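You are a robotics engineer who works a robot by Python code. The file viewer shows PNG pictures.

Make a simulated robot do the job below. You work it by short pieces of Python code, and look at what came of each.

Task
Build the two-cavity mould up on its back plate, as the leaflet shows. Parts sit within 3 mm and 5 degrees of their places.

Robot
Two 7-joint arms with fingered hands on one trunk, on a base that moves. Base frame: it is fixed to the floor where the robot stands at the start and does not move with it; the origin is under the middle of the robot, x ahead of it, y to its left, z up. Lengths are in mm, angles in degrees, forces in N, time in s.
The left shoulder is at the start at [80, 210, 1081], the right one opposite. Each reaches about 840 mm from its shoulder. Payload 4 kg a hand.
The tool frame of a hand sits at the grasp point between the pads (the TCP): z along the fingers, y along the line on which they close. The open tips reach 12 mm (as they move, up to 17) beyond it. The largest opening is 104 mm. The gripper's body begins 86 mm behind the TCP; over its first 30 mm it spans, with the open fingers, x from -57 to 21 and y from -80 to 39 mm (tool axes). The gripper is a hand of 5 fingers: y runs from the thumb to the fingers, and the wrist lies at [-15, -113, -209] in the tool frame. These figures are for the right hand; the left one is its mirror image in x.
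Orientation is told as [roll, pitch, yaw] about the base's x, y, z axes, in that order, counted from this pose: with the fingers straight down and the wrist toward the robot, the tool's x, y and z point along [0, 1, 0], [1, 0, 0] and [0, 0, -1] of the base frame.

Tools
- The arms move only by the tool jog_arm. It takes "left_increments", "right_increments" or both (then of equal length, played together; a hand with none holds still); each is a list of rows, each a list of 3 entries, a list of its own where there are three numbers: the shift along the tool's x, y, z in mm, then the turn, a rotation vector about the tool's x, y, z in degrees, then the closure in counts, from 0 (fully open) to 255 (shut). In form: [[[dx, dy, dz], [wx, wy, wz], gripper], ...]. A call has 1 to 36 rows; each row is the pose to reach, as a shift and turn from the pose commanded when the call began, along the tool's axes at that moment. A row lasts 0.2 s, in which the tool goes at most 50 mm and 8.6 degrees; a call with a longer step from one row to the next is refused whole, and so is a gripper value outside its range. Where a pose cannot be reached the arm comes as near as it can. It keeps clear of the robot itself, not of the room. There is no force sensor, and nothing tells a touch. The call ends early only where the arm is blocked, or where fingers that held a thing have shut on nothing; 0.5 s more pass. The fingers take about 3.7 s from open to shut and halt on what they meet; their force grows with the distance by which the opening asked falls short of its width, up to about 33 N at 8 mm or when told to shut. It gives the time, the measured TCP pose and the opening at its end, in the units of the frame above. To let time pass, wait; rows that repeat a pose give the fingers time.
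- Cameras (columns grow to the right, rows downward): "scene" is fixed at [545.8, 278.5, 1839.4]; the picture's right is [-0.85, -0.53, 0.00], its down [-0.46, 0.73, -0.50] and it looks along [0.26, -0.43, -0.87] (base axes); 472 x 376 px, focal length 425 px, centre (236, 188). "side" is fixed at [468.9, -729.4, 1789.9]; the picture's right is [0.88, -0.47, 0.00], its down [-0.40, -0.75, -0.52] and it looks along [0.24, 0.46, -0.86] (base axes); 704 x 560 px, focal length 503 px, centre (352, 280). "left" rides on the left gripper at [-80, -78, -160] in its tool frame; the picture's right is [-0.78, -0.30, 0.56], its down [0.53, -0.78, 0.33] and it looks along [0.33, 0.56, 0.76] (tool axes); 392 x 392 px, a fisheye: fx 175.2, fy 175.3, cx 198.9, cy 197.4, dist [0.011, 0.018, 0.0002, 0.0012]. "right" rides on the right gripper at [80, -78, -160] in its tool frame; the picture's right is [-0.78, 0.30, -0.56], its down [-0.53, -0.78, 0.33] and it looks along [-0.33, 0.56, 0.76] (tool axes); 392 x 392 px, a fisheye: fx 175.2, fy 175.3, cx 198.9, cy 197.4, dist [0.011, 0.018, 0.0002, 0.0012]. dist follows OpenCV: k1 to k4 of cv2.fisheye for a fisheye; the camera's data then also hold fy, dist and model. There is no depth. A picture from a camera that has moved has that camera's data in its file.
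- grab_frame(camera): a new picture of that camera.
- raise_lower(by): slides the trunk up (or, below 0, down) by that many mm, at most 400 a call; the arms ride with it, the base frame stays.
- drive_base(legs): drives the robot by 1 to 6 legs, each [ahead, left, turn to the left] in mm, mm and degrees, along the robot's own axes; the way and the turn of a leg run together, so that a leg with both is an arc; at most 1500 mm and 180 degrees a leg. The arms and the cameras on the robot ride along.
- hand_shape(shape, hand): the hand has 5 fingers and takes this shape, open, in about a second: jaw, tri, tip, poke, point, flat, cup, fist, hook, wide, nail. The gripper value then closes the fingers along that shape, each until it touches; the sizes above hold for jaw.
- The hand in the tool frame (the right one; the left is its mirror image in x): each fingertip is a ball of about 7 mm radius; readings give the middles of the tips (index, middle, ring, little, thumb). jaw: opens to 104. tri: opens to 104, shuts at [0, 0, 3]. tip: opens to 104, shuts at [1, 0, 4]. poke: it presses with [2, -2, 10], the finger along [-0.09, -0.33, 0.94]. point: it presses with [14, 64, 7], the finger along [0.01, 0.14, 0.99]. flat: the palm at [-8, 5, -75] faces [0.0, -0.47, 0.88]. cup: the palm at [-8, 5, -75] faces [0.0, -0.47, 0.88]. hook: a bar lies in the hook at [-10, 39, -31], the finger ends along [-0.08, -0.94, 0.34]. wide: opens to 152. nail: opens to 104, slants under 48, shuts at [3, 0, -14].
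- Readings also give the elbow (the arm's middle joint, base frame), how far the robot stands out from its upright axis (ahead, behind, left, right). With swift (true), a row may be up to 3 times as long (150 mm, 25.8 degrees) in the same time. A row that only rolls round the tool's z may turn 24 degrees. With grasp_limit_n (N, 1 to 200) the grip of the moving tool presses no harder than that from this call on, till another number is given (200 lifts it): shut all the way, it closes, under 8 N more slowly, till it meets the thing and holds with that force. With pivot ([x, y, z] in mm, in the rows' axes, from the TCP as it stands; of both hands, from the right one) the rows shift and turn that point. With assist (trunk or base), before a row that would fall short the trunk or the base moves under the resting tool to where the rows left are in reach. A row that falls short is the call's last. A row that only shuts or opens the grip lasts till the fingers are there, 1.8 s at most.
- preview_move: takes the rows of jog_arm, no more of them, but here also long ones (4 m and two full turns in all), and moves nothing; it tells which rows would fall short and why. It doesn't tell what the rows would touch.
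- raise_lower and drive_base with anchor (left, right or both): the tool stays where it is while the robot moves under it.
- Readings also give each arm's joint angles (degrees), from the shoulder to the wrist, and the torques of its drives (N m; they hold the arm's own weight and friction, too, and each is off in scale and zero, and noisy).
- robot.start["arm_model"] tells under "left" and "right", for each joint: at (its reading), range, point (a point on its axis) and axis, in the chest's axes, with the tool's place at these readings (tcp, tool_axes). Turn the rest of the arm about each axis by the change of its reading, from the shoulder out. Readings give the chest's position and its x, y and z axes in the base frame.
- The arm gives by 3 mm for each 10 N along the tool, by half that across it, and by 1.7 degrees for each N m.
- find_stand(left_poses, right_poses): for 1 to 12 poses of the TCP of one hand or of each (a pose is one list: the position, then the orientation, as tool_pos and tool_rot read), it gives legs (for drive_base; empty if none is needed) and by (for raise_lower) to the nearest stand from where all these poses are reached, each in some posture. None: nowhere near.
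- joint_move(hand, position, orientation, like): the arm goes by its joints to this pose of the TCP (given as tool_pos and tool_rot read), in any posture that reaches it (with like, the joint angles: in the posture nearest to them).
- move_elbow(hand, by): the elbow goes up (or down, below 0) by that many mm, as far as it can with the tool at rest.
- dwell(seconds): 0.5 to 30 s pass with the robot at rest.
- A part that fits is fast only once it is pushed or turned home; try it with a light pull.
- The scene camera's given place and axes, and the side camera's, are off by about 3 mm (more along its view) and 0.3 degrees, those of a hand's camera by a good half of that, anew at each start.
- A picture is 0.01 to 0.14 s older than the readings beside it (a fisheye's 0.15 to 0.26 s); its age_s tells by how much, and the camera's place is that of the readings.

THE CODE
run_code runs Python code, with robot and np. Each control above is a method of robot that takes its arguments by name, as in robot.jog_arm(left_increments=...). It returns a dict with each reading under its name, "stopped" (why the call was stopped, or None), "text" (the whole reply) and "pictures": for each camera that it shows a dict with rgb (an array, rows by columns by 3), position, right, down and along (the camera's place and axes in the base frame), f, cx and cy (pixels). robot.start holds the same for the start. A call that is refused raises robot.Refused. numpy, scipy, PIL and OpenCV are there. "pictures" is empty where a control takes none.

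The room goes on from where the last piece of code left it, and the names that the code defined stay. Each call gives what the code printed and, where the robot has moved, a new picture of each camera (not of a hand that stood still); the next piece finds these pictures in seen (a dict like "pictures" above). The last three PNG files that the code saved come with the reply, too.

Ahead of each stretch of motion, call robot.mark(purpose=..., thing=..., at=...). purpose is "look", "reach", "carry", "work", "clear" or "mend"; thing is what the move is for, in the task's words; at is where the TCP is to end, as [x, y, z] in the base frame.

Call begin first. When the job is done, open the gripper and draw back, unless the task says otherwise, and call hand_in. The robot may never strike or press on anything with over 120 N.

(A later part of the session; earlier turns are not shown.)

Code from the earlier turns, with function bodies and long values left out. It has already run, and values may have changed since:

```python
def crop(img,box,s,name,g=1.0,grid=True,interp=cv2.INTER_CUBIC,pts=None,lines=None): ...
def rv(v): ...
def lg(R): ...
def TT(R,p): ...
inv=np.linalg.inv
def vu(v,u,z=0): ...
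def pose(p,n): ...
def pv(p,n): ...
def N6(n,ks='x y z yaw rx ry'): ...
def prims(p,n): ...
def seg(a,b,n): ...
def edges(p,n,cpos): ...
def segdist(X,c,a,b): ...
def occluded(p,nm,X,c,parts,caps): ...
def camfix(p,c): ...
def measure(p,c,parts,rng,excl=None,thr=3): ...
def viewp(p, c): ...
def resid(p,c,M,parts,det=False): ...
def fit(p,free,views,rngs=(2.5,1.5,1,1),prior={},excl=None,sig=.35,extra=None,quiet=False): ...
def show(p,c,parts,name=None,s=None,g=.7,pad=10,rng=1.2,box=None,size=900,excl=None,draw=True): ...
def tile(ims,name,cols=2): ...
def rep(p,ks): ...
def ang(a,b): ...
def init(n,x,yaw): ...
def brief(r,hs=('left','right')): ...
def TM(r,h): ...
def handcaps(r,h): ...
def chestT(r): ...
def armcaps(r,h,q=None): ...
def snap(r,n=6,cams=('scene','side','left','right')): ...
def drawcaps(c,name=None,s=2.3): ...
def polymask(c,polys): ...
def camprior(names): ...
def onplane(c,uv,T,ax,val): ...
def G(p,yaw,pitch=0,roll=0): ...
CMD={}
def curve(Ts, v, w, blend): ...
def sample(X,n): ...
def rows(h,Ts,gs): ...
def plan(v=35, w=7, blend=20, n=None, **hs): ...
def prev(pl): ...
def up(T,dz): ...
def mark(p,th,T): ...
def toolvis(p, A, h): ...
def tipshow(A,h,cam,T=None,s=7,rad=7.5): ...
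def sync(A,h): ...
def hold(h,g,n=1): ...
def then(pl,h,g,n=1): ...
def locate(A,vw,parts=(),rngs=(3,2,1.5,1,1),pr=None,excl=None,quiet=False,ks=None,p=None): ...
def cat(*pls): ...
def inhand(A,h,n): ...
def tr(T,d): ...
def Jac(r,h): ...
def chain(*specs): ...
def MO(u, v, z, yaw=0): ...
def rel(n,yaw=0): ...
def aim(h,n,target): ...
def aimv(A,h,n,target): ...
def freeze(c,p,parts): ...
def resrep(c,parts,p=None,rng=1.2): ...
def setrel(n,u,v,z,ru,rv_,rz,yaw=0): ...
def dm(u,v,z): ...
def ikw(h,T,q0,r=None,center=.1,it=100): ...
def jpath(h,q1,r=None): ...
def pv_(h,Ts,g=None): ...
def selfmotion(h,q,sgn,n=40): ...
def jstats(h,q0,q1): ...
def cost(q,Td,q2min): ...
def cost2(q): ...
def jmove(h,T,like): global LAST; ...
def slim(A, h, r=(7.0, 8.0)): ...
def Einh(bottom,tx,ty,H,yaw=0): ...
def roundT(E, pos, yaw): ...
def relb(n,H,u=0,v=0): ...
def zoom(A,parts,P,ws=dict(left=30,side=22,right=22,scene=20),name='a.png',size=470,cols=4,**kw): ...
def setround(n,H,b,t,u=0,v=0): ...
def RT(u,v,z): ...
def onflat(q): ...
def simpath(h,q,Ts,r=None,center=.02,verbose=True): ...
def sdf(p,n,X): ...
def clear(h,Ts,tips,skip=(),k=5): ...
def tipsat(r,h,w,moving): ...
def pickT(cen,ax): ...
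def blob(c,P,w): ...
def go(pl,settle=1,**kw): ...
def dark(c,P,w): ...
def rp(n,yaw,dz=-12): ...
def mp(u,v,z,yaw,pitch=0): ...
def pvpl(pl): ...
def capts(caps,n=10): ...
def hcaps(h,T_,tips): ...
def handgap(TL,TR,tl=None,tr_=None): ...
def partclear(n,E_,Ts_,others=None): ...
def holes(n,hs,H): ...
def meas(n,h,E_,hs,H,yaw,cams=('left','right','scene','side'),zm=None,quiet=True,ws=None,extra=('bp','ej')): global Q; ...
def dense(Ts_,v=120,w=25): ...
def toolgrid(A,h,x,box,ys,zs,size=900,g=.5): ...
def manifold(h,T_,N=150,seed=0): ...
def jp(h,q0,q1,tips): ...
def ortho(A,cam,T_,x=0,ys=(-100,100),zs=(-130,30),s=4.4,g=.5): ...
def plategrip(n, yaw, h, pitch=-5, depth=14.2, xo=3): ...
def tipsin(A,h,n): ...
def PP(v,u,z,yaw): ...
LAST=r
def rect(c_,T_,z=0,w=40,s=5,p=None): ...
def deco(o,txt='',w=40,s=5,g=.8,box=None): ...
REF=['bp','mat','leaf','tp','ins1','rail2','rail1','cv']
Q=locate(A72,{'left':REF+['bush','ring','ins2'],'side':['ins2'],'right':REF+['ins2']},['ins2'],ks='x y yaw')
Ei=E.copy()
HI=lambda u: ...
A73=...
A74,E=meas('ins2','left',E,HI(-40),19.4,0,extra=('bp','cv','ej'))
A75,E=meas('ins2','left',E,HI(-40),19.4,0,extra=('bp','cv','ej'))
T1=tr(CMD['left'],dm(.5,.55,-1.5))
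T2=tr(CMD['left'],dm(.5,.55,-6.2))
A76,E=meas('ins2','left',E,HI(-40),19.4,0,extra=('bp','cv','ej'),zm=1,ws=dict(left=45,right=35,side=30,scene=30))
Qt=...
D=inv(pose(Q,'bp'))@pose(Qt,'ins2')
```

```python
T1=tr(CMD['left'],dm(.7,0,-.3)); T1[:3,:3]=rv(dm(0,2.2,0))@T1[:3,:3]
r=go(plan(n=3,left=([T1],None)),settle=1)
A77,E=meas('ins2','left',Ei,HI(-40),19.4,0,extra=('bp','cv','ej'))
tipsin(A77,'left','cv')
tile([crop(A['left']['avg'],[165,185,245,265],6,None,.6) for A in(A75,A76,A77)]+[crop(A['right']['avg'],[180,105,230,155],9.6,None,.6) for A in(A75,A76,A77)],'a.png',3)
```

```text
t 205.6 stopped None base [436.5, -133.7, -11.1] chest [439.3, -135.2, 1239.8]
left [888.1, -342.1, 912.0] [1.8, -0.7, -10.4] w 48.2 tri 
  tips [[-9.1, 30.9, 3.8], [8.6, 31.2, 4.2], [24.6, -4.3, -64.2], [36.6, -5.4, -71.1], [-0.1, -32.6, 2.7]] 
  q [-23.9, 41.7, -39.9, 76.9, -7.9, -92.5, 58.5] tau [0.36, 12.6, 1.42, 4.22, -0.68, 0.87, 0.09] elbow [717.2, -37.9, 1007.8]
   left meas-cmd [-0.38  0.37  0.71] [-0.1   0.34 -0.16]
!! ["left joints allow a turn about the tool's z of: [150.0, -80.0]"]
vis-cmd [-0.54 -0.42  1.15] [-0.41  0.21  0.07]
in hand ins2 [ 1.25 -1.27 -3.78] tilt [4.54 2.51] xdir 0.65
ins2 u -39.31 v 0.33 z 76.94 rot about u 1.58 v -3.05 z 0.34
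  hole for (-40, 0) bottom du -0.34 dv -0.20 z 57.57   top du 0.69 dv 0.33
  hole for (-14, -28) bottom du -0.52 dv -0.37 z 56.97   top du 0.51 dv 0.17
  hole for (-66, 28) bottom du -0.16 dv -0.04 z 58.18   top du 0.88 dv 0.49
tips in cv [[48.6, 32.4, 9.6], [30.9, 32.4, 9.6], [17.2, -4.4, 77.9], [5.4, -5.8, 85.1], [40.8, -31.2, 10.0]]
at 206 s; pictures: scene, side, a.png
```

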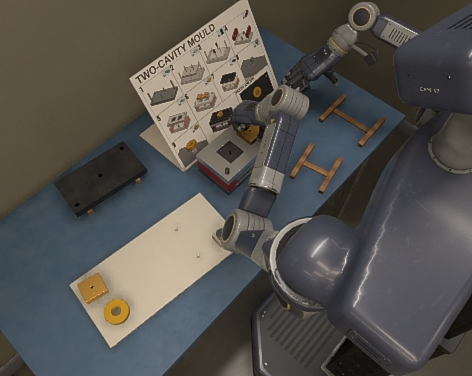

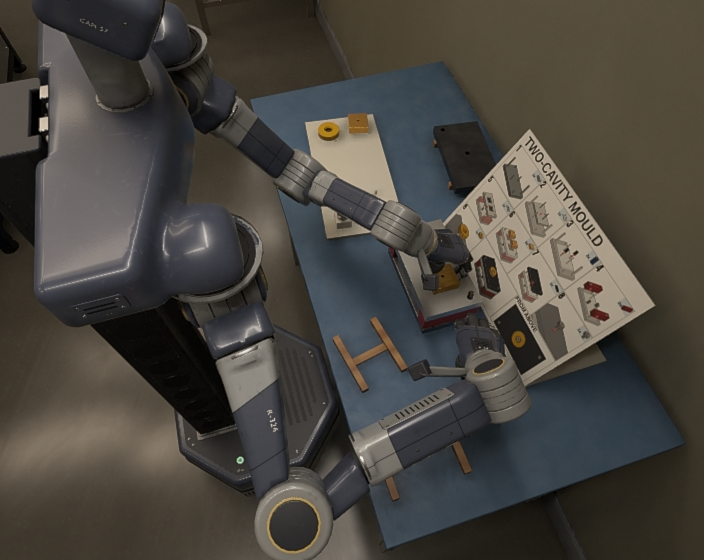

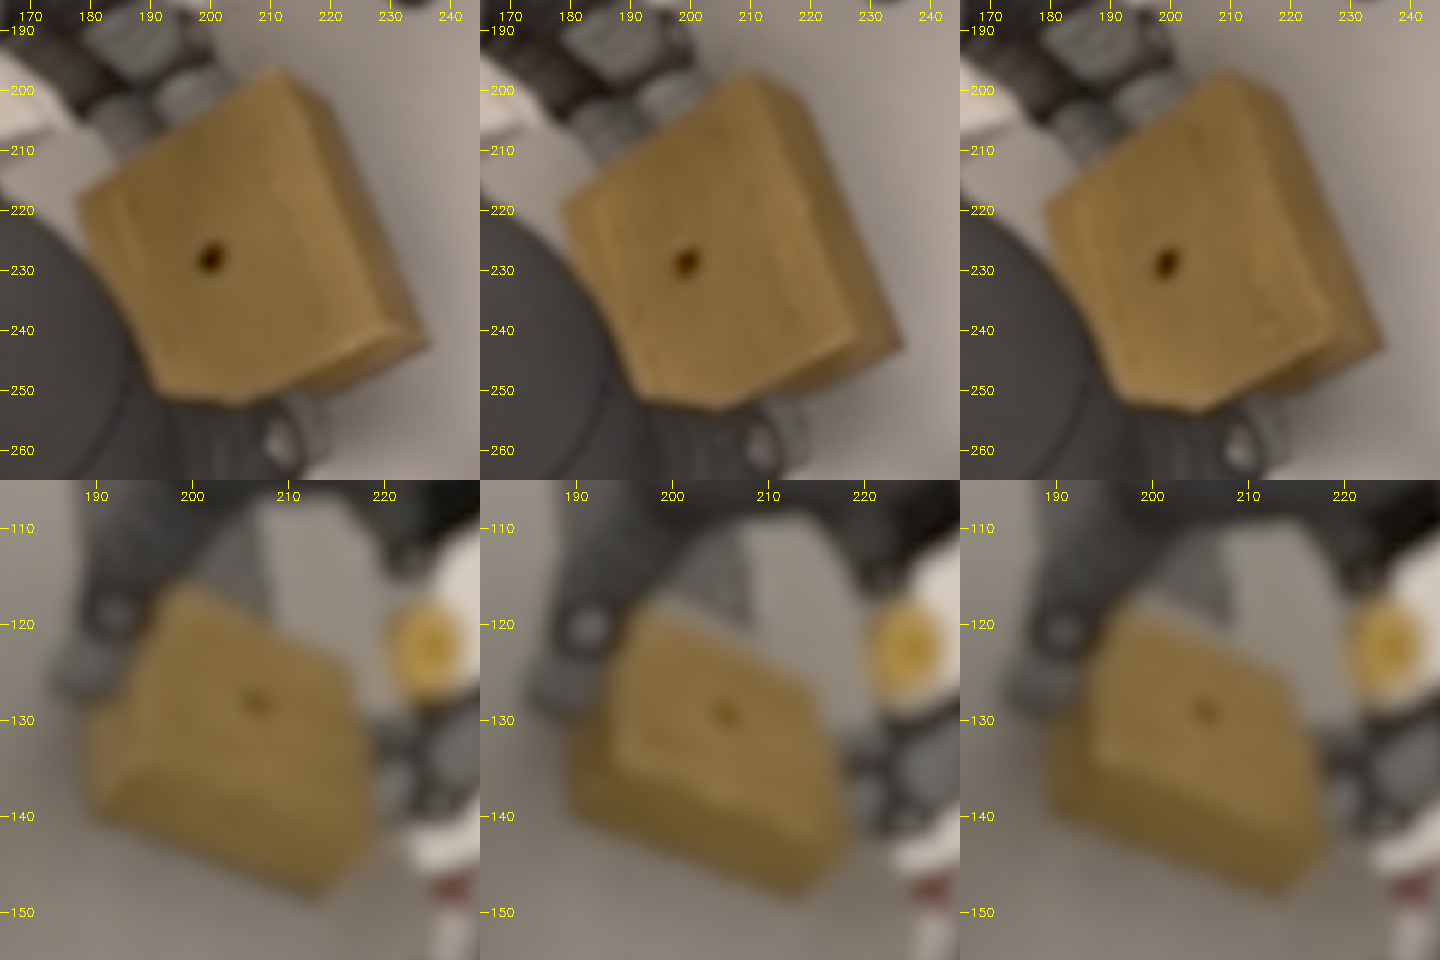

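```python
T1=tr(CMD['left'],dm(0,0.2,2.4)); T1[:3,:3]=rv(dm(-.8,1.3,0))@T1[:3,:3]
r=go(plan(n=3,left=([T1],None)),settle=1)
A78,E=meas('ins2','left',Ei,HI(-40),19.4,0,extra=('bp','cv','ej'))
tipsin(A78,'left','cv')
def topfit(A,n):
    Qt=locate(A,{c_:(REF if c_ in CMD else ['cv'])+[n] for c_ in('left','right','side','scene')},[n],ks='x y z yaw rx ry',excl=n+':b[lv]',quiet=True)
    D=inv(pose(Q,'bp'))@pose(Qt,n); w_=lg(D[:3,:3]); print('top only: u %.2f v %.2f z %.2f'%(D[0,3],-D[1,3],D[2,3]),'lean u %.2f v %.2f'%(np.degrees(D[0,2]),-np.degrees(D[1,2])),'yaw %.2f'%np.degrees(np.arctan2(D[1,0],D[0,0])))
topfit(A78,'ins2')
tile([crop(A['left']['avg'],[165,185,245,265],6,None,.6) for A in(A75,A77,A78)]+[crop(A['right']['avg'],[180,105,230,155],9.6,None,.6) for A in(A75,A77,A78)],'a.png',3)
```

```text
t 206.5 stopped None base [436.5, -133.7, -11.1] chest [439.0, -134.7, 1242.0]
left [888.2, -341.8, 913.6] [3.0, -1.5, -10.5] w 48.2 tri 
  tips [[-9.1, 30.9, 3.8], [8.6, 31.2, 4.2], [24.6, -4.3, -64.2], [36.6, -5.4, -71.1], [-0.1, -33.7, 3.3]] 
  q [-24.2, 42.0, -40.5, 76.5, -8.7, -93.0, 58.5] tau [0.81, 12.83, 1.74, 5.09, -0.91, 0.84, 0.12] elbow [715.1, -41.8, 1009.1]
   left meas-cmd [-0.48  0.7  -0.09] [-0.18  0.38 -0.23]
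!! ["left joints allow a turn about the tool's z of: [150.0, -80.0]"]
vis-cmd [-0.7  -0.39 -0.52] [-0.07  0.33 -0.27]
in hand ins2 [ 1.36 -1.03 -3.02] tilt [6.2  2.18] xdir 0.35
ins2 u -39.24 v 0.59 z 76.93 rot about u 0.62 v -3.11 z 0.26
  hole for (-40, 0) bottom du -0.29 dv 0.38 z 57.56   top du 0.76 dv 0.59
  hole for (-14, -28) bottom du -0.45 dv 0.26 z 56.46   top du 0.60 dv 0.47
  hole for (-66, 28) bottom du -0.14 dv 0.50 z 58.66   top du 0.91 dv 0.71
tips in cv [[48.7, 32.4, 10.4], [31.0, 32.5, 11.0], [19.0, -4.9, 79.2], [7.4, -6.3, 86.6], [40.5, -32.3, 9.7]]
top only: u -39.33 v 0.67 z 76.88 lean u 3.68 v 0.30 yaw 0.26
at 207 s; pictures: scene, side, a.png
```

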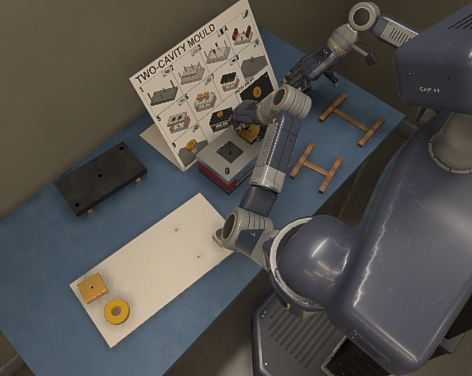

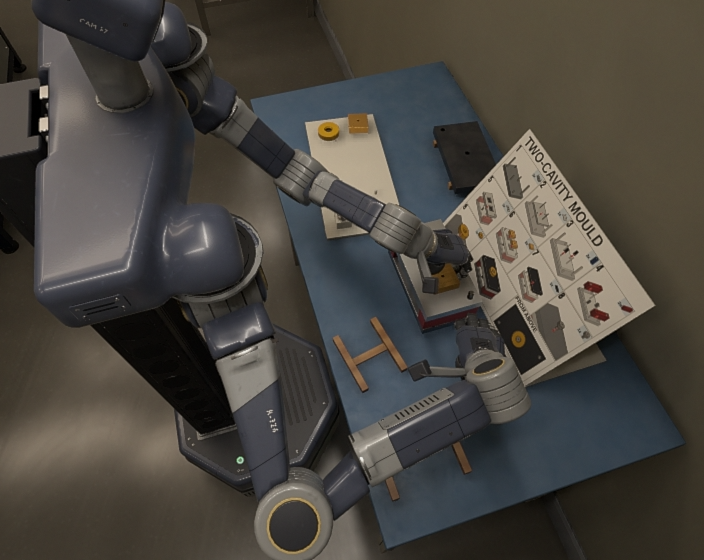

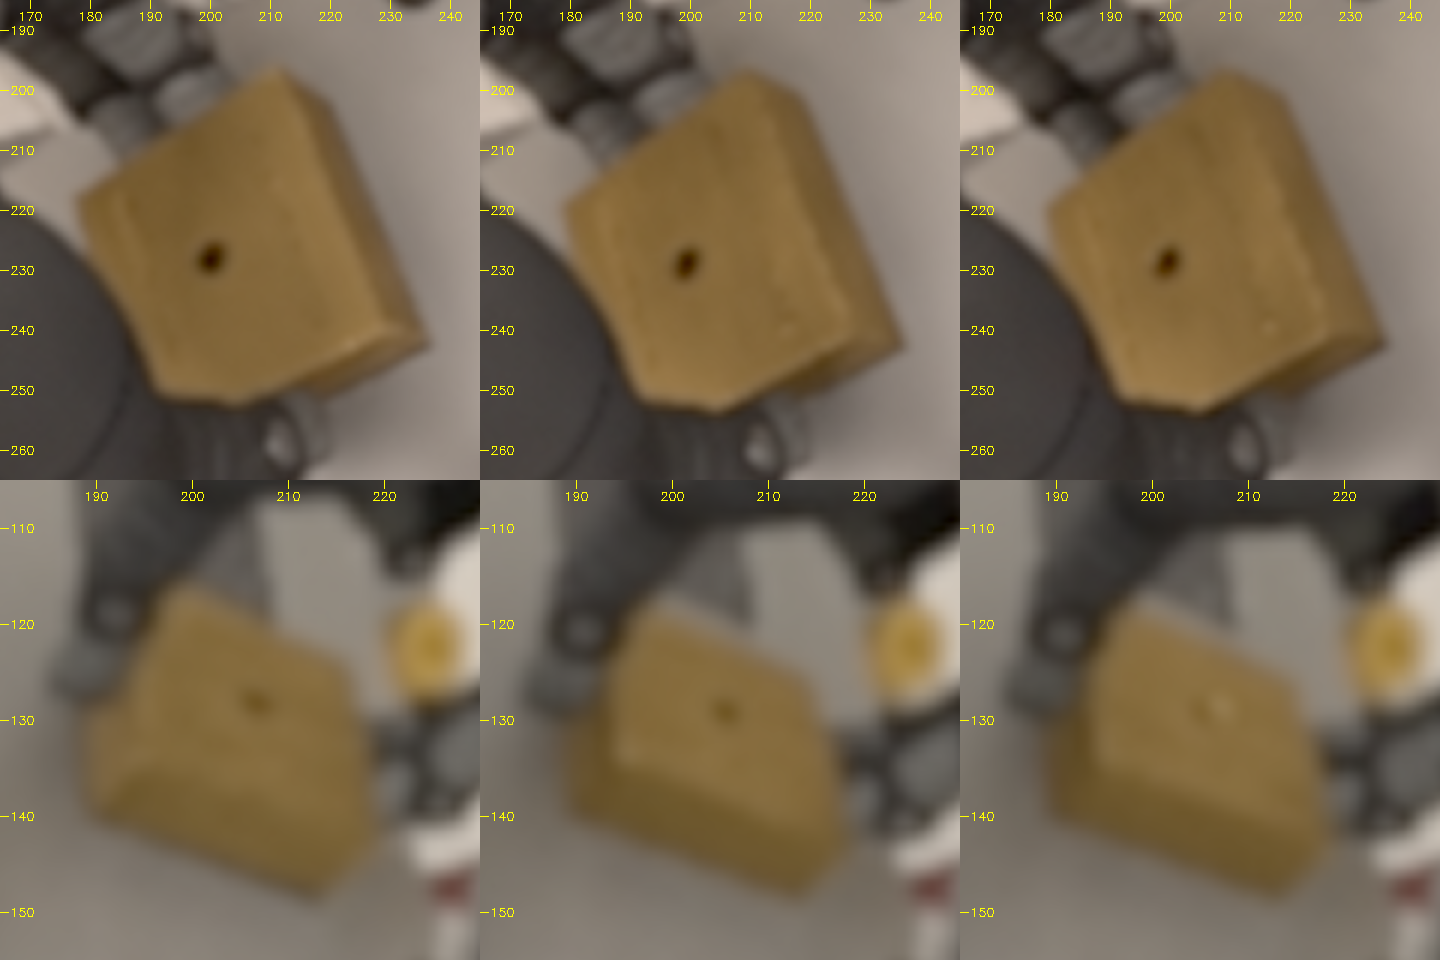

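```python
T1=tr(CMD['left'],dm(.6,0,2.0))
r=go(plan(n=3,left=([T1],None)),settle=1)
A79,E=meas('ins2','left',Ei,HI(-40),19.4,0,extra=('bp','cv','ej'))
tipsin(A79,'left','cv'); topfit(A79,'ins2')
tile([crop(A['left']['avg'],[165,185,245,265],6,None,.6) for A in(A75,A78,A79)]+[crop(A['right']['avg'],[180,105,230,155],9.6,None,.6) for A in(A75,A78,A79)],'a.png',3)
```

```text
t 207.4 stopped None base [436.5, -133.7, -11.1] chest [439.4, -135.1, 1242.0]
left [887.8, -341.2, 912.8] [3.0, -1.6, -10.5] w 48.1 tri 
  tips [[-9.1, 30.9, 3.8], [8.6, 31.2, 4.2], [24.6, -4.3, -64.2], [36.6, -5.4, -71.1], [-2.4, -33.4, 3.4]] 
  q [-24.0, 41.8, -40.6, 77.0, -8.9, -93.1, 58.4] tau [1.35, 14.47, 1.93, 5.85, -1.38, 0.82, 0.13] elbow [715.7, -40.2, 1004.6]
   left meas-cmd [-1.    0.72 -2.89] [-0.2   0.28 -0.23]
!! ["left joints allow a turn about the tool's z of: [150.0, -80.0]"]
vis-cmd [-0.68  0.13 -2.28] [-0.09  0.22 -0.29]
in hand ins2 [ 0.25 -1.5  -3.36] tilt [6.72 2.38] xdir 0.11
ins2 u -39.27 v 0.04 z 77.43 rot about u 0.72 v -3.63 z 0.46
  hole for (-40, 0) bottom du -0.50 dv -0.20 z 58.07   top du 0.73 dv 0.04
  hole for (-14, -28) bottom du -0.76 dv -0.41 z 56.78   top du 0.47 dv -0.17
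  hole for (-66, 28) bottom du -0.23 dv 0.02 z 59.36   top du 1.00 dv 0.26
tips in cv [[47.6, 32.4, 10.7], [29.9, 32.5, 11.2], [17.9, -5.1, 79.4], [6.3, -6.5, 86.9], [41.6, -32.0, 9.7]]
top only: u -38.63 v -0.01 z 77.57 lean u 1.81 v 0.68 yaw 1.56
at 207 s; pictures: scene, side, a.png
```

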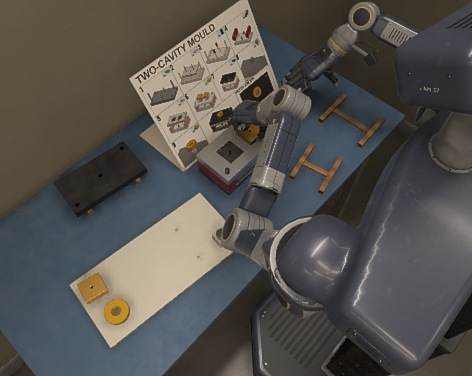

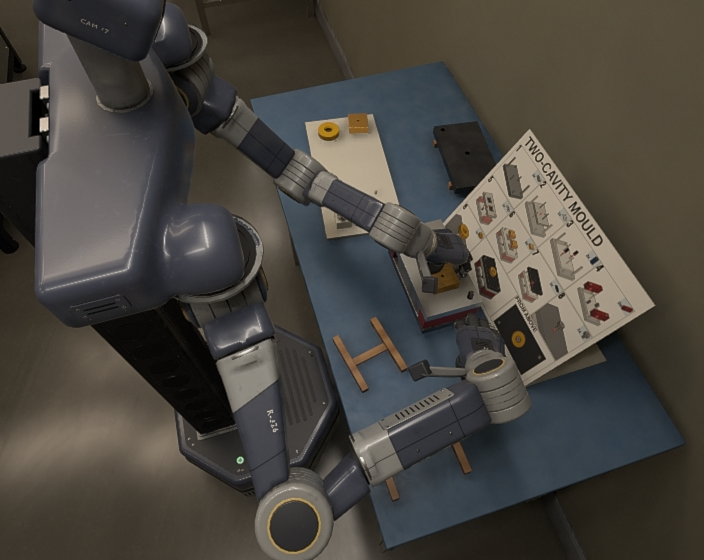

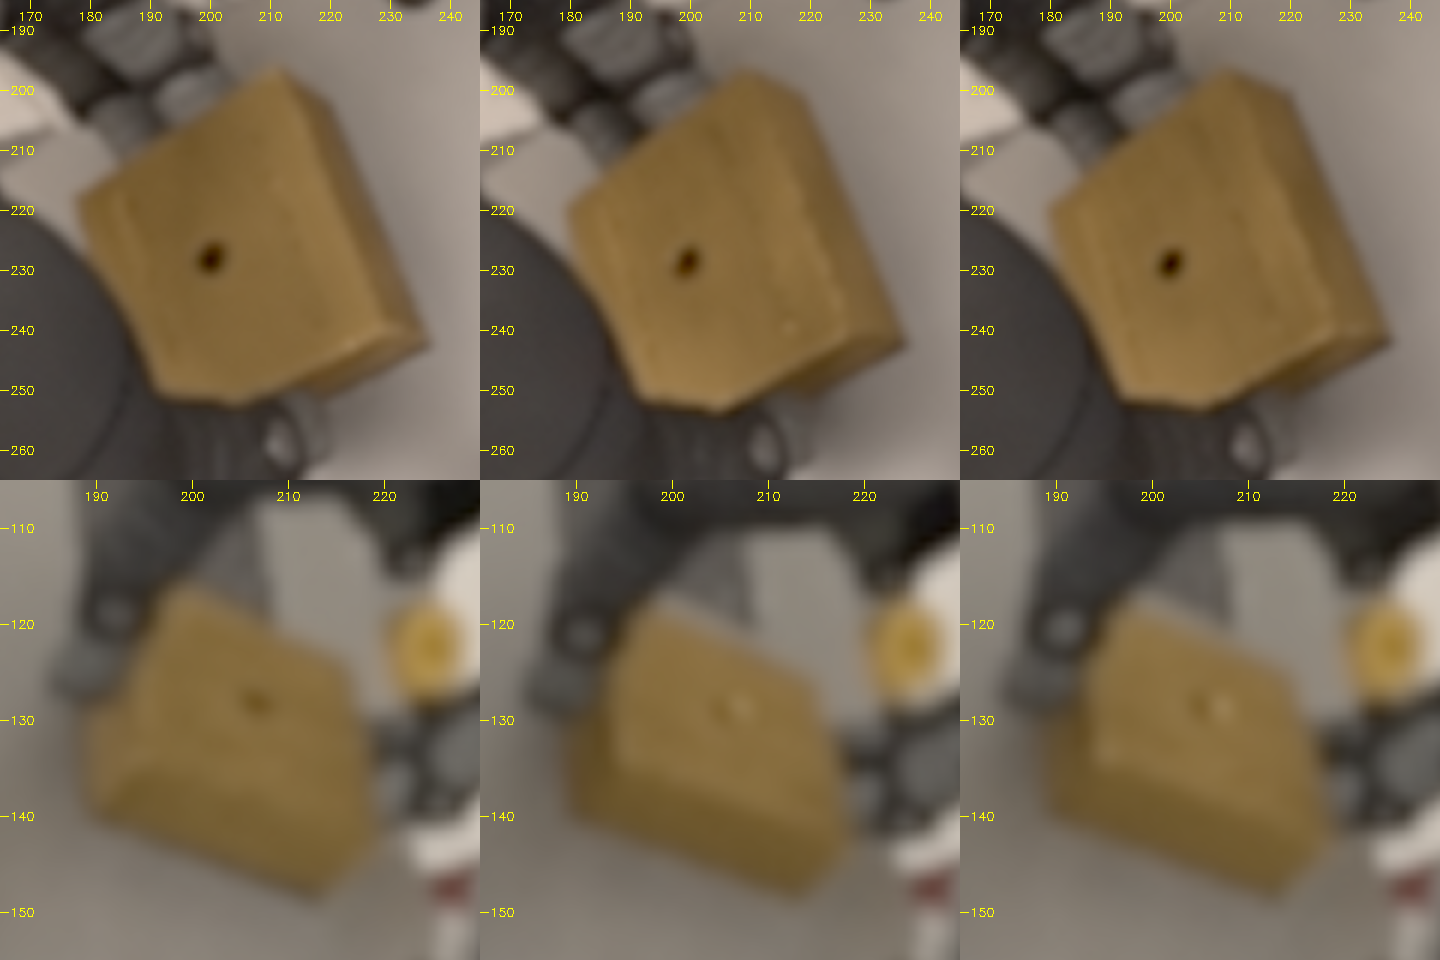

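```python
def about(T_,P,w): return TT(np.eye(3),P)@TT(rv(w),[0,0,0])@TT(np.eye(3),-np.array(P))@T_
T1=tr(about(CMD['left'],MO(-40.2,0.3,60)[:3,3],dm(-.4,3.6,0)),dm(-.1,0,.6))
r=go(plan(n=4,left=([T1],None)),settle=1)
A80,E=meas('ins2','left',E,HI(-40),19.4,0,extra=('bp','cv','ej'))
tipsin(A80,'left','cv'); topfit(A80,'ins2')
tile([crop(A['left']['avg'],[165,185,245,265],6,None,.6) for A in(A75,A79,A80)]+[crop(A['right']['avg'],[180,105,230,155],9.6,None,.6) for A in(A75,A79,A80)],'a.png',3)
```

```text
t 208.6 stopped None base [436.5, -133.6, -11.1] chest [439.4, -135.1, 1242.0]
left [888.3, -342.2, 914.4] [6.8, -2.1, -10.5] w 48.2 tri 
  tips [[-8.6, 32.0, 4.1], [8.6, 31.2, 4.2], [24.6, -4.3, -64.2], [36.6, -5.4, -71.1], [-0.9, -33.5, 2.7]] 
  q [-26.0, 43.8, -41.4, 74.2, -10.1, -95.3, 58.2] tau [1.65, 15.79, 2.59, 6.1, -1.53, 0.68, 0.12] elbow [719.6, -51.2, 1014.1]
   left meas-cmd [-0.16  0.8  -1.93] [-0.   0.2 -0.1]
!! ["left joints allow a turn about the tool's z of: [150.0, -70.0]"]
vis-cmd [-0.6  -0.06 -1.76] [ 0.04  0.01 -0.14]
in hand ins2 [ 0.96 -1.3  -3.08] tilt [7.62 2.45] xdir 0.75
ins2 u -40.05 v 0.21 z 78.38 rot about u 0.16 v -0.77 z -0.08
  hole for (-40, 0) bottom du -0.31 dv 0.16 z 58.98   top du -0.05 dv 0.21
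  hole for (-14, -28) bottom du -0.27 dv 0.19 z 58.72   top du -0.01 dv 0.25
  hole for (-66, 28) bottom du -0.34 dv 0.12 z 59.25   top du -0.08 dv 0.18
tips in cv [[48.0, 33.5, 11.4], [30.9, 32.5, 13.3], [23.6, -5.8, 81.7], [12.5, -7.4, 89.9], [41.3, -32.1, 11.2]]
top only: u -39.56 v 0.42 z 78.01 lean u 0.26 v -0.05 yaw 0.29
at 209 s; pictures: scene, left, side, a.png
```

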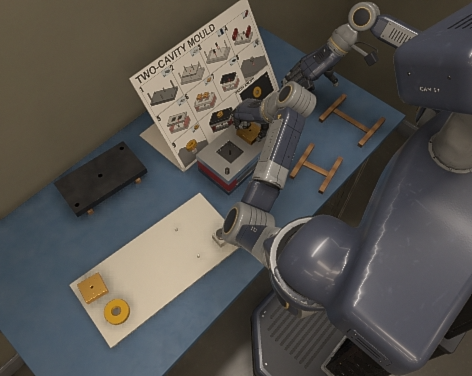

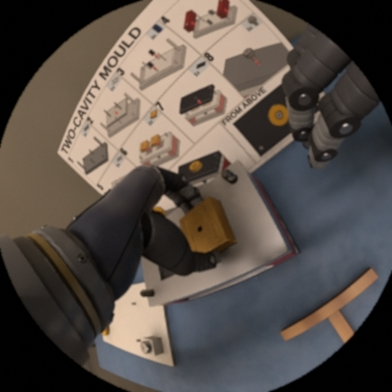

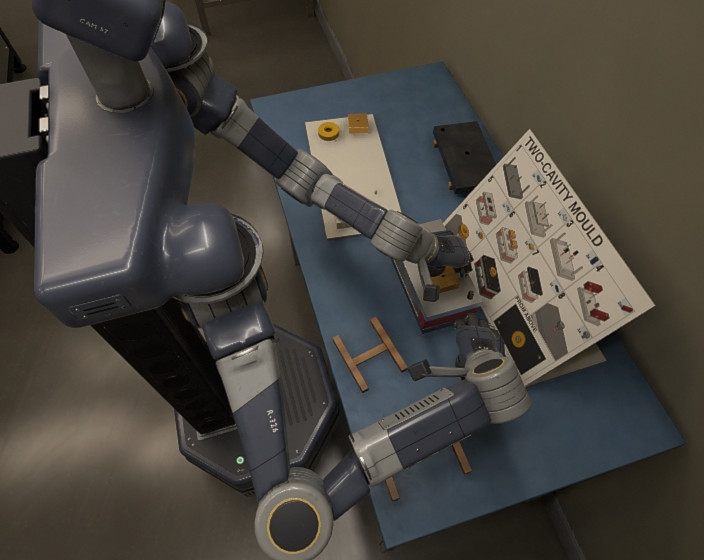

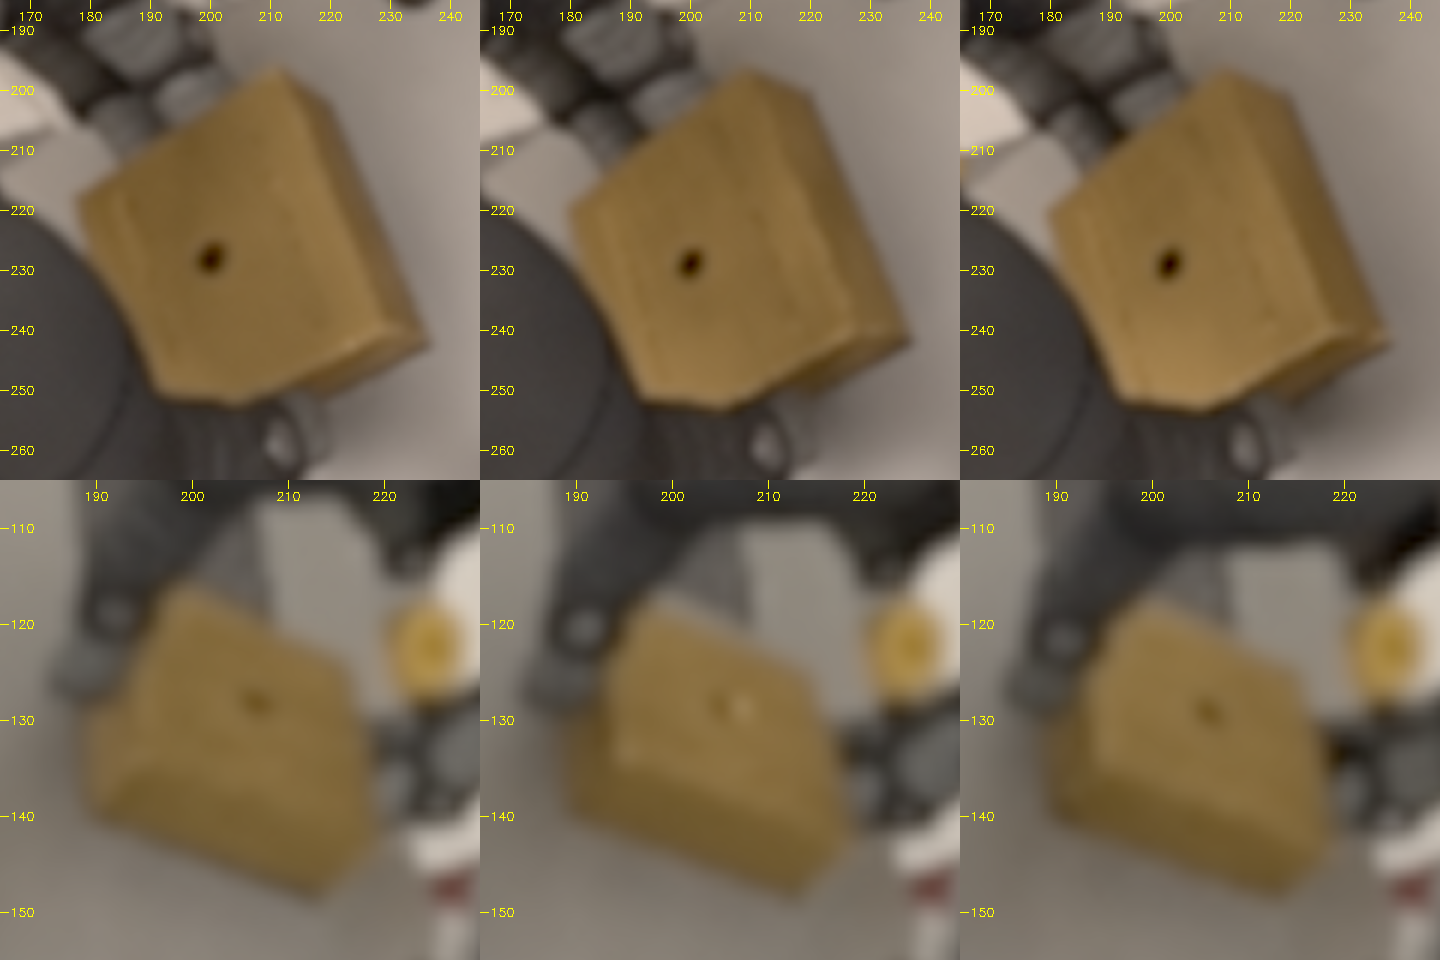

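```python
T1=tr(about(CMD['left'],MO(-40.2,0.3,70)[:3,3],dm(0,.8,0)),dm(.25,0.1,-1)); T2=up(T1,-3.6)
r=go(plan(n=5,blend=0,left=([T1,T2],None)),settle=1)
A81,E=meas('ins2','left',E,HI(-40),19.4,0,extra=('bp','cv','ej'))
tipsin(A81,'left','cv'); topfit(A81,'ins2')
tile([crop(A['left']['avg'],[165,185,245,265],6,None,.6) for A in(A79,A80,A81)]+[crop(A['right']['avg'],[180,105,230,155],9.6,None,.6) for A in(A79,A80,A81)],'a.png',3)
```

```text
t 209.8 stopped None base [436.5, -133.7, -11.1] chest [439.3, -135.1, 1242.1]
left [887.7, -342.0, 913.5] [7.6, -1.8, -10.5] w 48.0 tri 
  tips [[-8.9, 32.3, 3.7], [8.6, 31.2, 4.2], [24.6, -4.3, -64.2], [36.6, -5.4, -71.1], [-0.2, -33.4, 3.2]] 
  q [-26.5, 44.2, -41.3, 73.2, -9.9, -95.6, 58.1] tau [0.6, 12.33, 1.54, 3.93, -0.58, 0.16, -0.02] elbow [721.1, -52.6, 1015.1]
   left meas-cmd [-0.89  0.87  1.78] [ 0.05  0.5  -0.07]
!! ["left joints allow a turn about the tool's z of: [150.0, -70.0]"]
vis-cmd [-1.43 -1.25  2.04] [ 0.01  0.1  -0.14]
in hand ins2 [ 1.29 -0.72 -2.74] tilt [5.59 2.39] xdir 1.31
ins2 u -40.89 v 0.31 z 77.32 rot about u 0.22 v 2.03 z -0.55
  hole for (-40, 0) bottom du -0.20 dv 0.24 z 57.93   top du -0.89 dv 0.31
  hole for (-14, -28) bottom du 0.05 dv 0.50 z 58.96   top du -0.64 dv 0.57
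  hole for (-66, 28) bottom du -0.45 dv -0.01 z 56.90   top du -1.14 dv 0.06
tips in cv [[49.5, 33.3, 10.9], [32.1, 32.0, 12.6], [25.6, -6.2, 81.1], [14.6, -7.8, 89.5], [41.7, -32.5, 10.0]]
top only: u -40.73 v 0.43 z 77.08 lean u -2.06 v 0.07 yaw -0.65
at 210 s; pictures: scene, side, a.png
```

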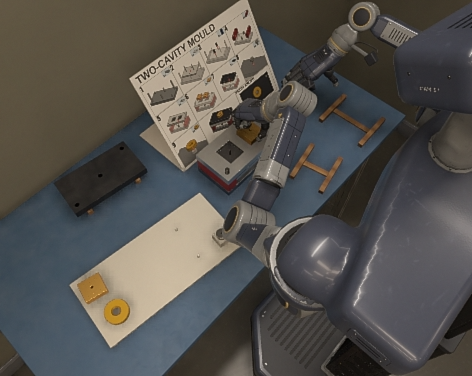

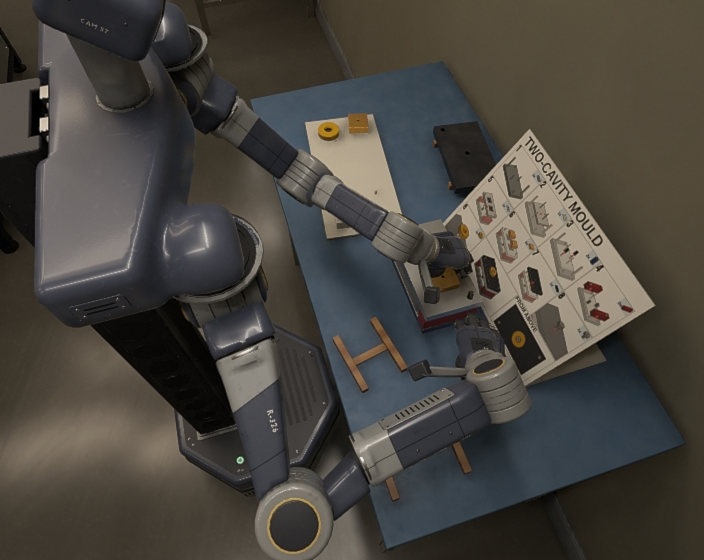

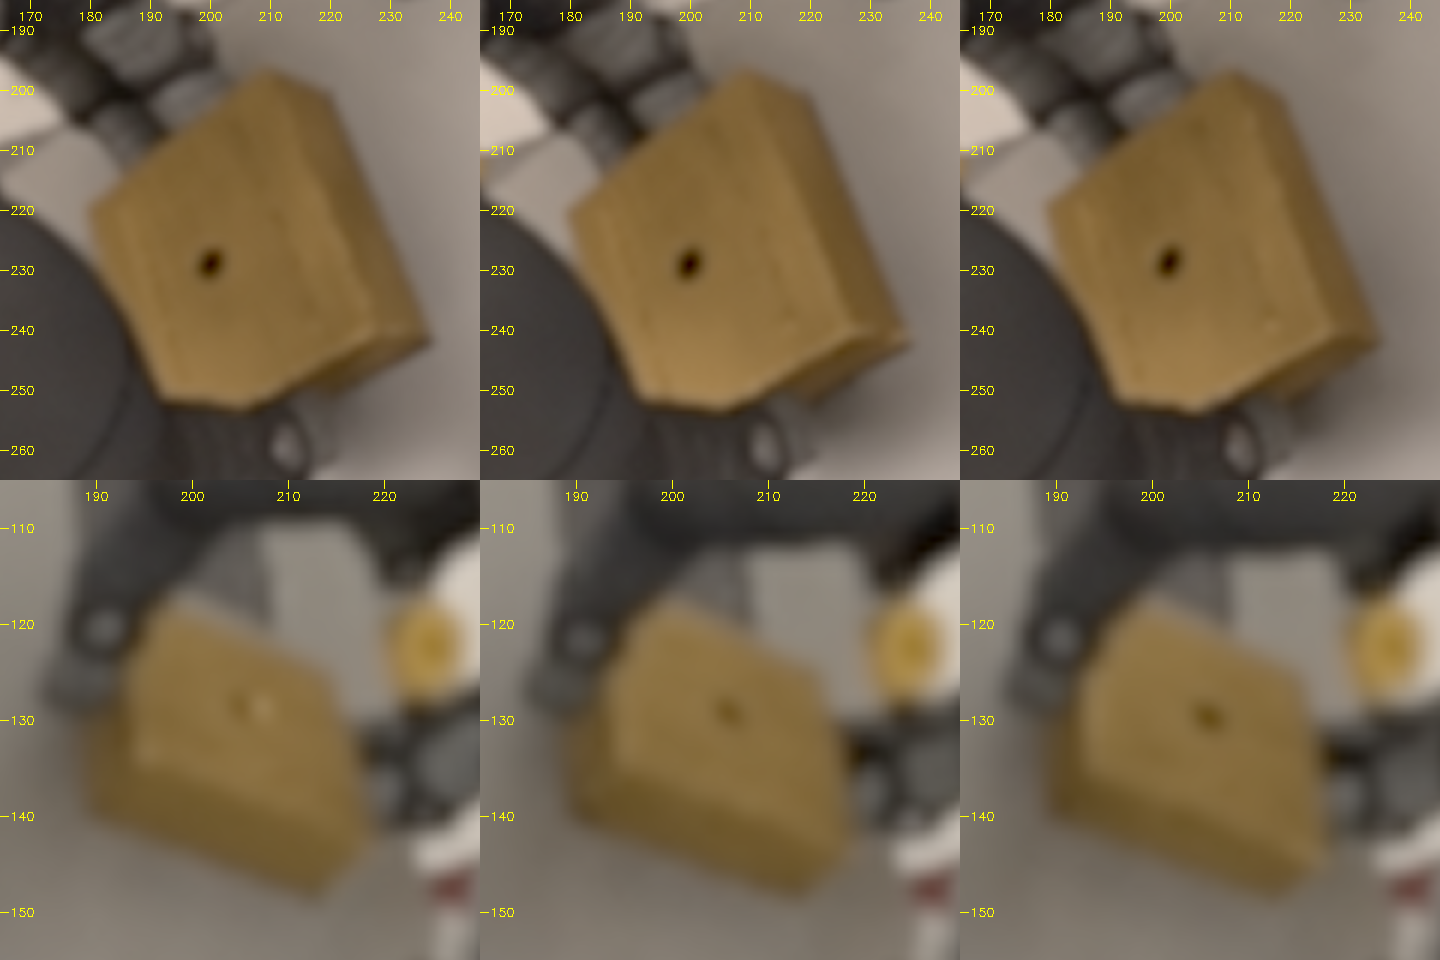

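```python
T1=tr(about(CMD['left'],MO(-40.2,0.3,66)[:3,3],dm(0,-1.8,0)),dm(0.1,0,1.6))
mark('clear','insert',up(T1,25))
r=go({'left':([T1,T1,T1],[160,160,100])},settle=0)
A82=snap(r); slim(A82,'left')
Q=locate(A82,{'left':REF,'right':REF},[],quiet=True)
setrel('ins2',-40.26,.38,69.6,0,0,0)
topfit(A82,'ins2')
zoom(A82,['ins2','cv'],pose(Q,'ins2')[:3,3],ws=dict(left=45,right=30,side=30,scene=30),size=450,rng=0,cols=4)
```

```text
t 211.7 stopped None base [436.5, -133.7, -11.1] chest [439.3, -134.9, 1242.0]
left [888.1, -342.0, 913.5] [5.8, -2.1, -10.4] w 64.6 tri 
  tips [[-8.9, 38.0, 4.2], [8.6, 38.7, 4.9], [24.6, -6.4, -55.6], [36.4, -7.9, -62.9], [-0.2, -40.6, 3.0]] 
  q [-25.8, 43.3, -41.1, 74.6, -10.0, -94.6, 58.5] tau [0.16, 12.13, 1.44, 4.26, -0.33, 0.21, 0.0] elbow [716.7, -49.8, 1011.7]
   left meas-cmd [-0.55  0.58  0.18] [-0.01  0.18 -0.04]
!! ["left joints allow a turn about the tool's z of: [150.0, -80.0]"]
top only: u -40.25 v 0.58 z 69.88 lean u 0.02 v 0.74 yaw 0.01
at 212 s; pictures: scene, left, side, a.png
```

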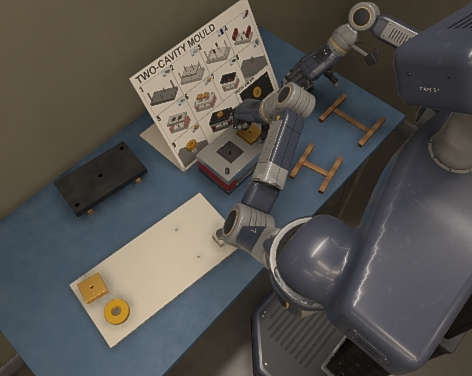

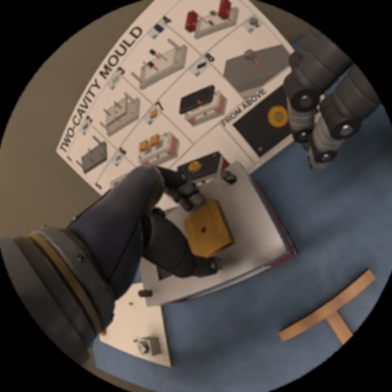

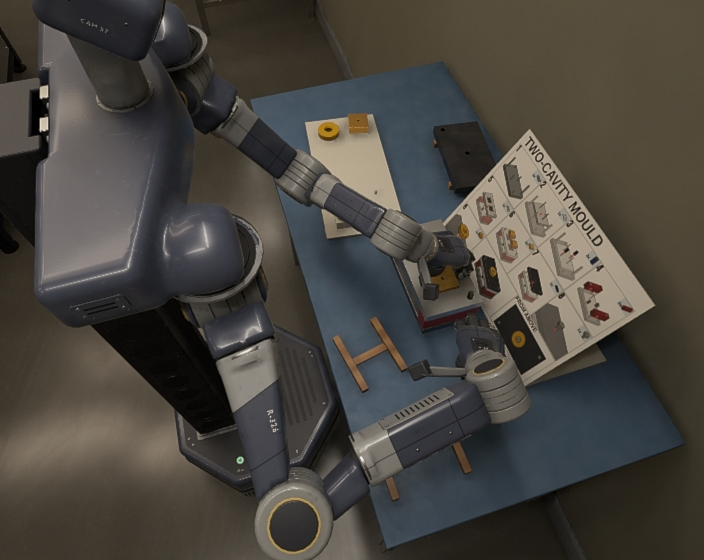

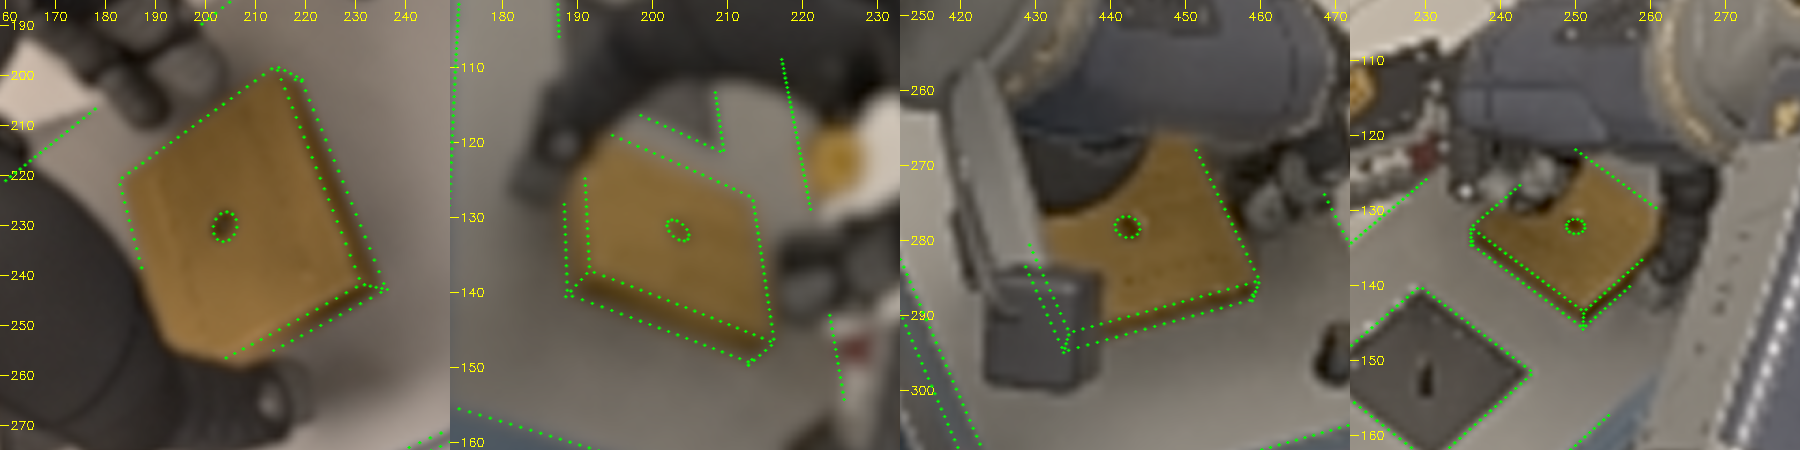

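```python
setrel('ins2',-40.26,.45,69.8,0,0,0)
REF=['bp','mat','leaf','tp','ins1','rail2','rail1','cv','ins2']
Tu=G(CMD['left'][:3,3]+[0,0,45],-10)
for yp,yt in((65.2,-11.2),(-114.8,-11.2),(-24.8,-101.2)):
    seq=[Tu,G(vu(930,100,950),(yp-10)/2),rp('ins1',yp,35),rp('ins1',yp,-3),rp('ins1',yp,50),G(vu(930,100,960),(yp+yt)/2),mp(40,0,100,yt),mp(40,0,73,yt)]
    print(yp,pv_('left',dense([CMD['left']]+seq))); simpath('left',LAST['left_joint angles'],seq,center=0.005)
    clear('left',[rp('ins1',yp,-3)],tipsat(LAST,'left',72,(0,1,4)),skip=['ins1','mat','table'])
```

```text
65.2 every row is in reach
    [-24.  46. -37.  80.  -5. -98.  56.] err 0.0 margin 17 elbow [ 724.   89. 1021.]
    [   3.   26.  -31.  105.  -22. -110.   55.] err 0.0 margin 5 elbow [648. 179. 965.]
    [ 29.  26. -13.  87. -26. -91.  54.] err 0.0 margin 5 elbow [630. 221. 963.]
    [ 29.  23. -13.  83. -27. -85.  58.] err 0.0 margin 24 elbow [618. 214. 958.]
    [ 29.  27. -12.  88. -26. -94.  53.] err 0.0 margin 21 elbow [636. 223. 966.]
    [   0.   27.  -28.  106.  -22. -111.   53.] err 0.0 margin 4 elbow [652. 173. 966.]
    [-14.  33. -34.  93.  -8. -95.  45.] err 0.0 margin 4 elbow [683. 137. 983.]
    [-13.  30. -35.  91. -10. -91.  46.] err 0.0 margin 20 elbow [670. 142. 975.]

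-114.8 every row is in reach
    [-24.  46. -37.  80.  -5. -98.  56.] err 0.0 margin 17 elbow [ 724.   89. 1021.]
    [ 29.  28. -29. 101.  41. -96. -35.] err 0.0 margin 18 elbow [640. 232. 970.]
    [  45.   65.  -36.   25.   60. -111. -131.] err 0.0 margin 3 elbow [ 713.  358. 1100.]
    [  43.   65.  -37.   16.   59. -105. -136.] err 0.0 margin 5 elbow [ 721.  351. 1101.]
    [  46.   65.  -37.   27.   61. -113. -129.] err 0.0 margin 2 elbow [ 711.  362. 1103.]
    [ 35.  32. -38. 102.  46. -95. -31.] err 0.0 margin 2 elbow [646. 257. 980.]
    [ -6.  37. -46.  93.  -2. -96.  51.] err 0.0 margin 19 elbow [704. 158. 994.]
    [ -5.  34. -47.  91.  -4. -92.  52.] err 0.0 margin 20 elbow [691. 163. 986.]
ring/idxD 38@0
-24.8 every row is in reach
    [-24.  46. -37.  80.  -5. -98.  56.] err 0.0 margin 17 elbow [ 724.   89. 1021.]
    [ 19.  20. -30. 113.   6. -93.   9.] err 0.0 margin 17 elbow [611. 200. 954.]
    [ 52.  29. -12.  81.  35. -86. -48.] err 0.0 margin 22 elbow [612. 268. 972.]
    [ 52.  27. -13.  77.  35. -80. -52.] err 0.0 margin 30 elbow [604. 258. 966.]
    [ 52.  31. -12.  83.  35. -88. -47.] err 0.0 margin 27 elbow [615. 273. 974.]
    [ 28.  30. -28. 102.  42. -98. -34.] err 0.0 margin 17 elbow [647. 234. 973.]
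    [  4.  45. -37.  76.  57. -89. -50.] err 0.0 margin 17 elbow [ 734.  190. 1020.]
    [  5.  43. -38.  74.  56. -86. -52.] err 0.0 margin 26 elbow [ 725.  191. 1011.]
ring/thD 6@0  ring/thP 32@0
at 212 s; pictures: scene, side
```

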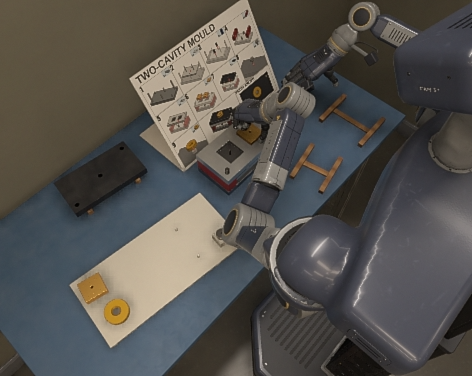

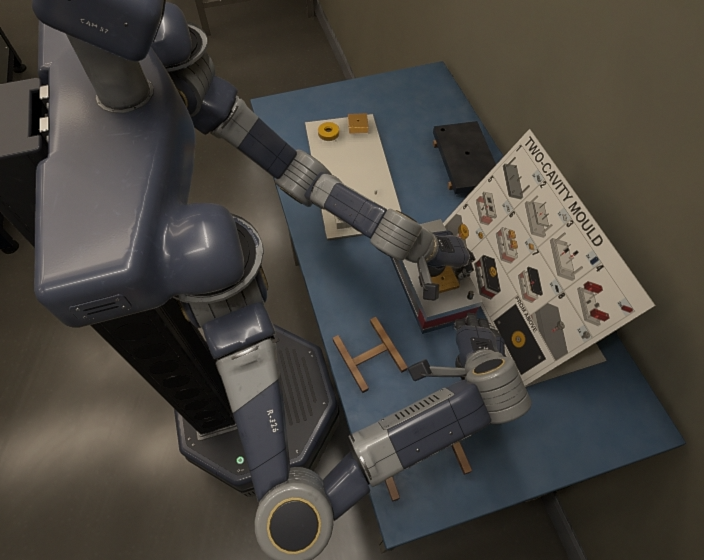

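```python
mark('reach','insert',rp('ins1',65.2,-2))
pl=plan(v=38,w=7,blend=20,left=([Tu,G(vu(935,100,955),8),rp('ins1',65.2,32)],[(0,100),(.3,100),(.6,82),(1,82)]))
print(len(pl['left'][0])); clear('left',pl['left'][0][2:],LAST['left_fingertips'])
r=go(pl,settle=1)
A83=snap(r)
Q=locate(A83,{'left':REF+['ring','bush'],'right':REF,'scene':['cv','ins1','ins2'],'side':['cv','ins1','ins2']},['ins1'],ks='x y yaw',rngs=(5,3,2,1.5,1,1))
topfit(A83,'ins2'); E=inhand(A83,'left','ins1')
tile([deco(rect(A[c_],pose(Q,'ins1')),box=(56,52.7)) for A,c_ in[(A83,'left'),(A82,'scene'),(A82,'side')]],'a.png',3)
```

```text
19
ins1/midD 20@16  ins1/idxD 20@16  ins1/thD 21@16  bp/thD 27@3  ins2/thD 36@0
t 216.6 stopped None base [436.5, -133.7, -11.1] chest [438.6, -134.3, 1240.1]
left [991.7, 209.5, 879.6] [0.1, 0.0, 65.3] w 69.9 tri 
  tips [[-8.2, 41.8, 3.7], [8.3, 42.5, 3.5], [25.2, -6.8, -55.0], [36.5, -8.2, -61.9], [0.1, -42.5, 2.5]] 
  q [31.4, 25.5, -16.1, 87.0, -24.8, -91.9, 55.5] tau [0.33, 10.15, 0.13, 5.3, -0.63, 0.46, 0.06] elbow [659.6, 99.6, 961.8]
   left meas-cmd [-1.3 -1.1 -1. ] [0.04 0.09 0.1 ]
!! ["left joints allow a turn about the tool's z of: [220.0, -120.0]"]
fit n [330, 1314, 586, 599] rms px [0.333, 0.181, 0.192, 0.221]
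  ins1 [993.27 211.11 848.6   65.98   0.     0.  ] sd [0.12 0.12 0.   0.35 0.   0.  ]
  L84 [-0.23 -1.85  0.23  0.09  0.05 -0.06] sd [0.29 0.21 0.22 0.04 0.05 0.06]
  R84 [-0.03  0.87  1.63 -0.04  0.04 -0.12] sd [0.18 0.14 0.19 0.02 0.02 0.03]
  tool left [993.73 211.72 881.13] [ 0.19 -0.07 65.37] vis-cmd [0.73 1.12 0.53] [0.14 0.15 0.17]
  tool right [ 795.82 -524.29  944.4 ] [ 0.17 -0.2  54.1 ] vis-cmd [ 0.82  0.71 -0.6 ] [0.26 0.02 0.1 ]
top only: u -40.53 v 0.31 z 69.76 lean u 0.51 v -0.56 yaw -0.82
in hand ins1 [ 0.06 -0.79 32.53] tilt [0.19 0.07] xdir 89.38
at 217 s; pictures: scene, left, side, a.png
```

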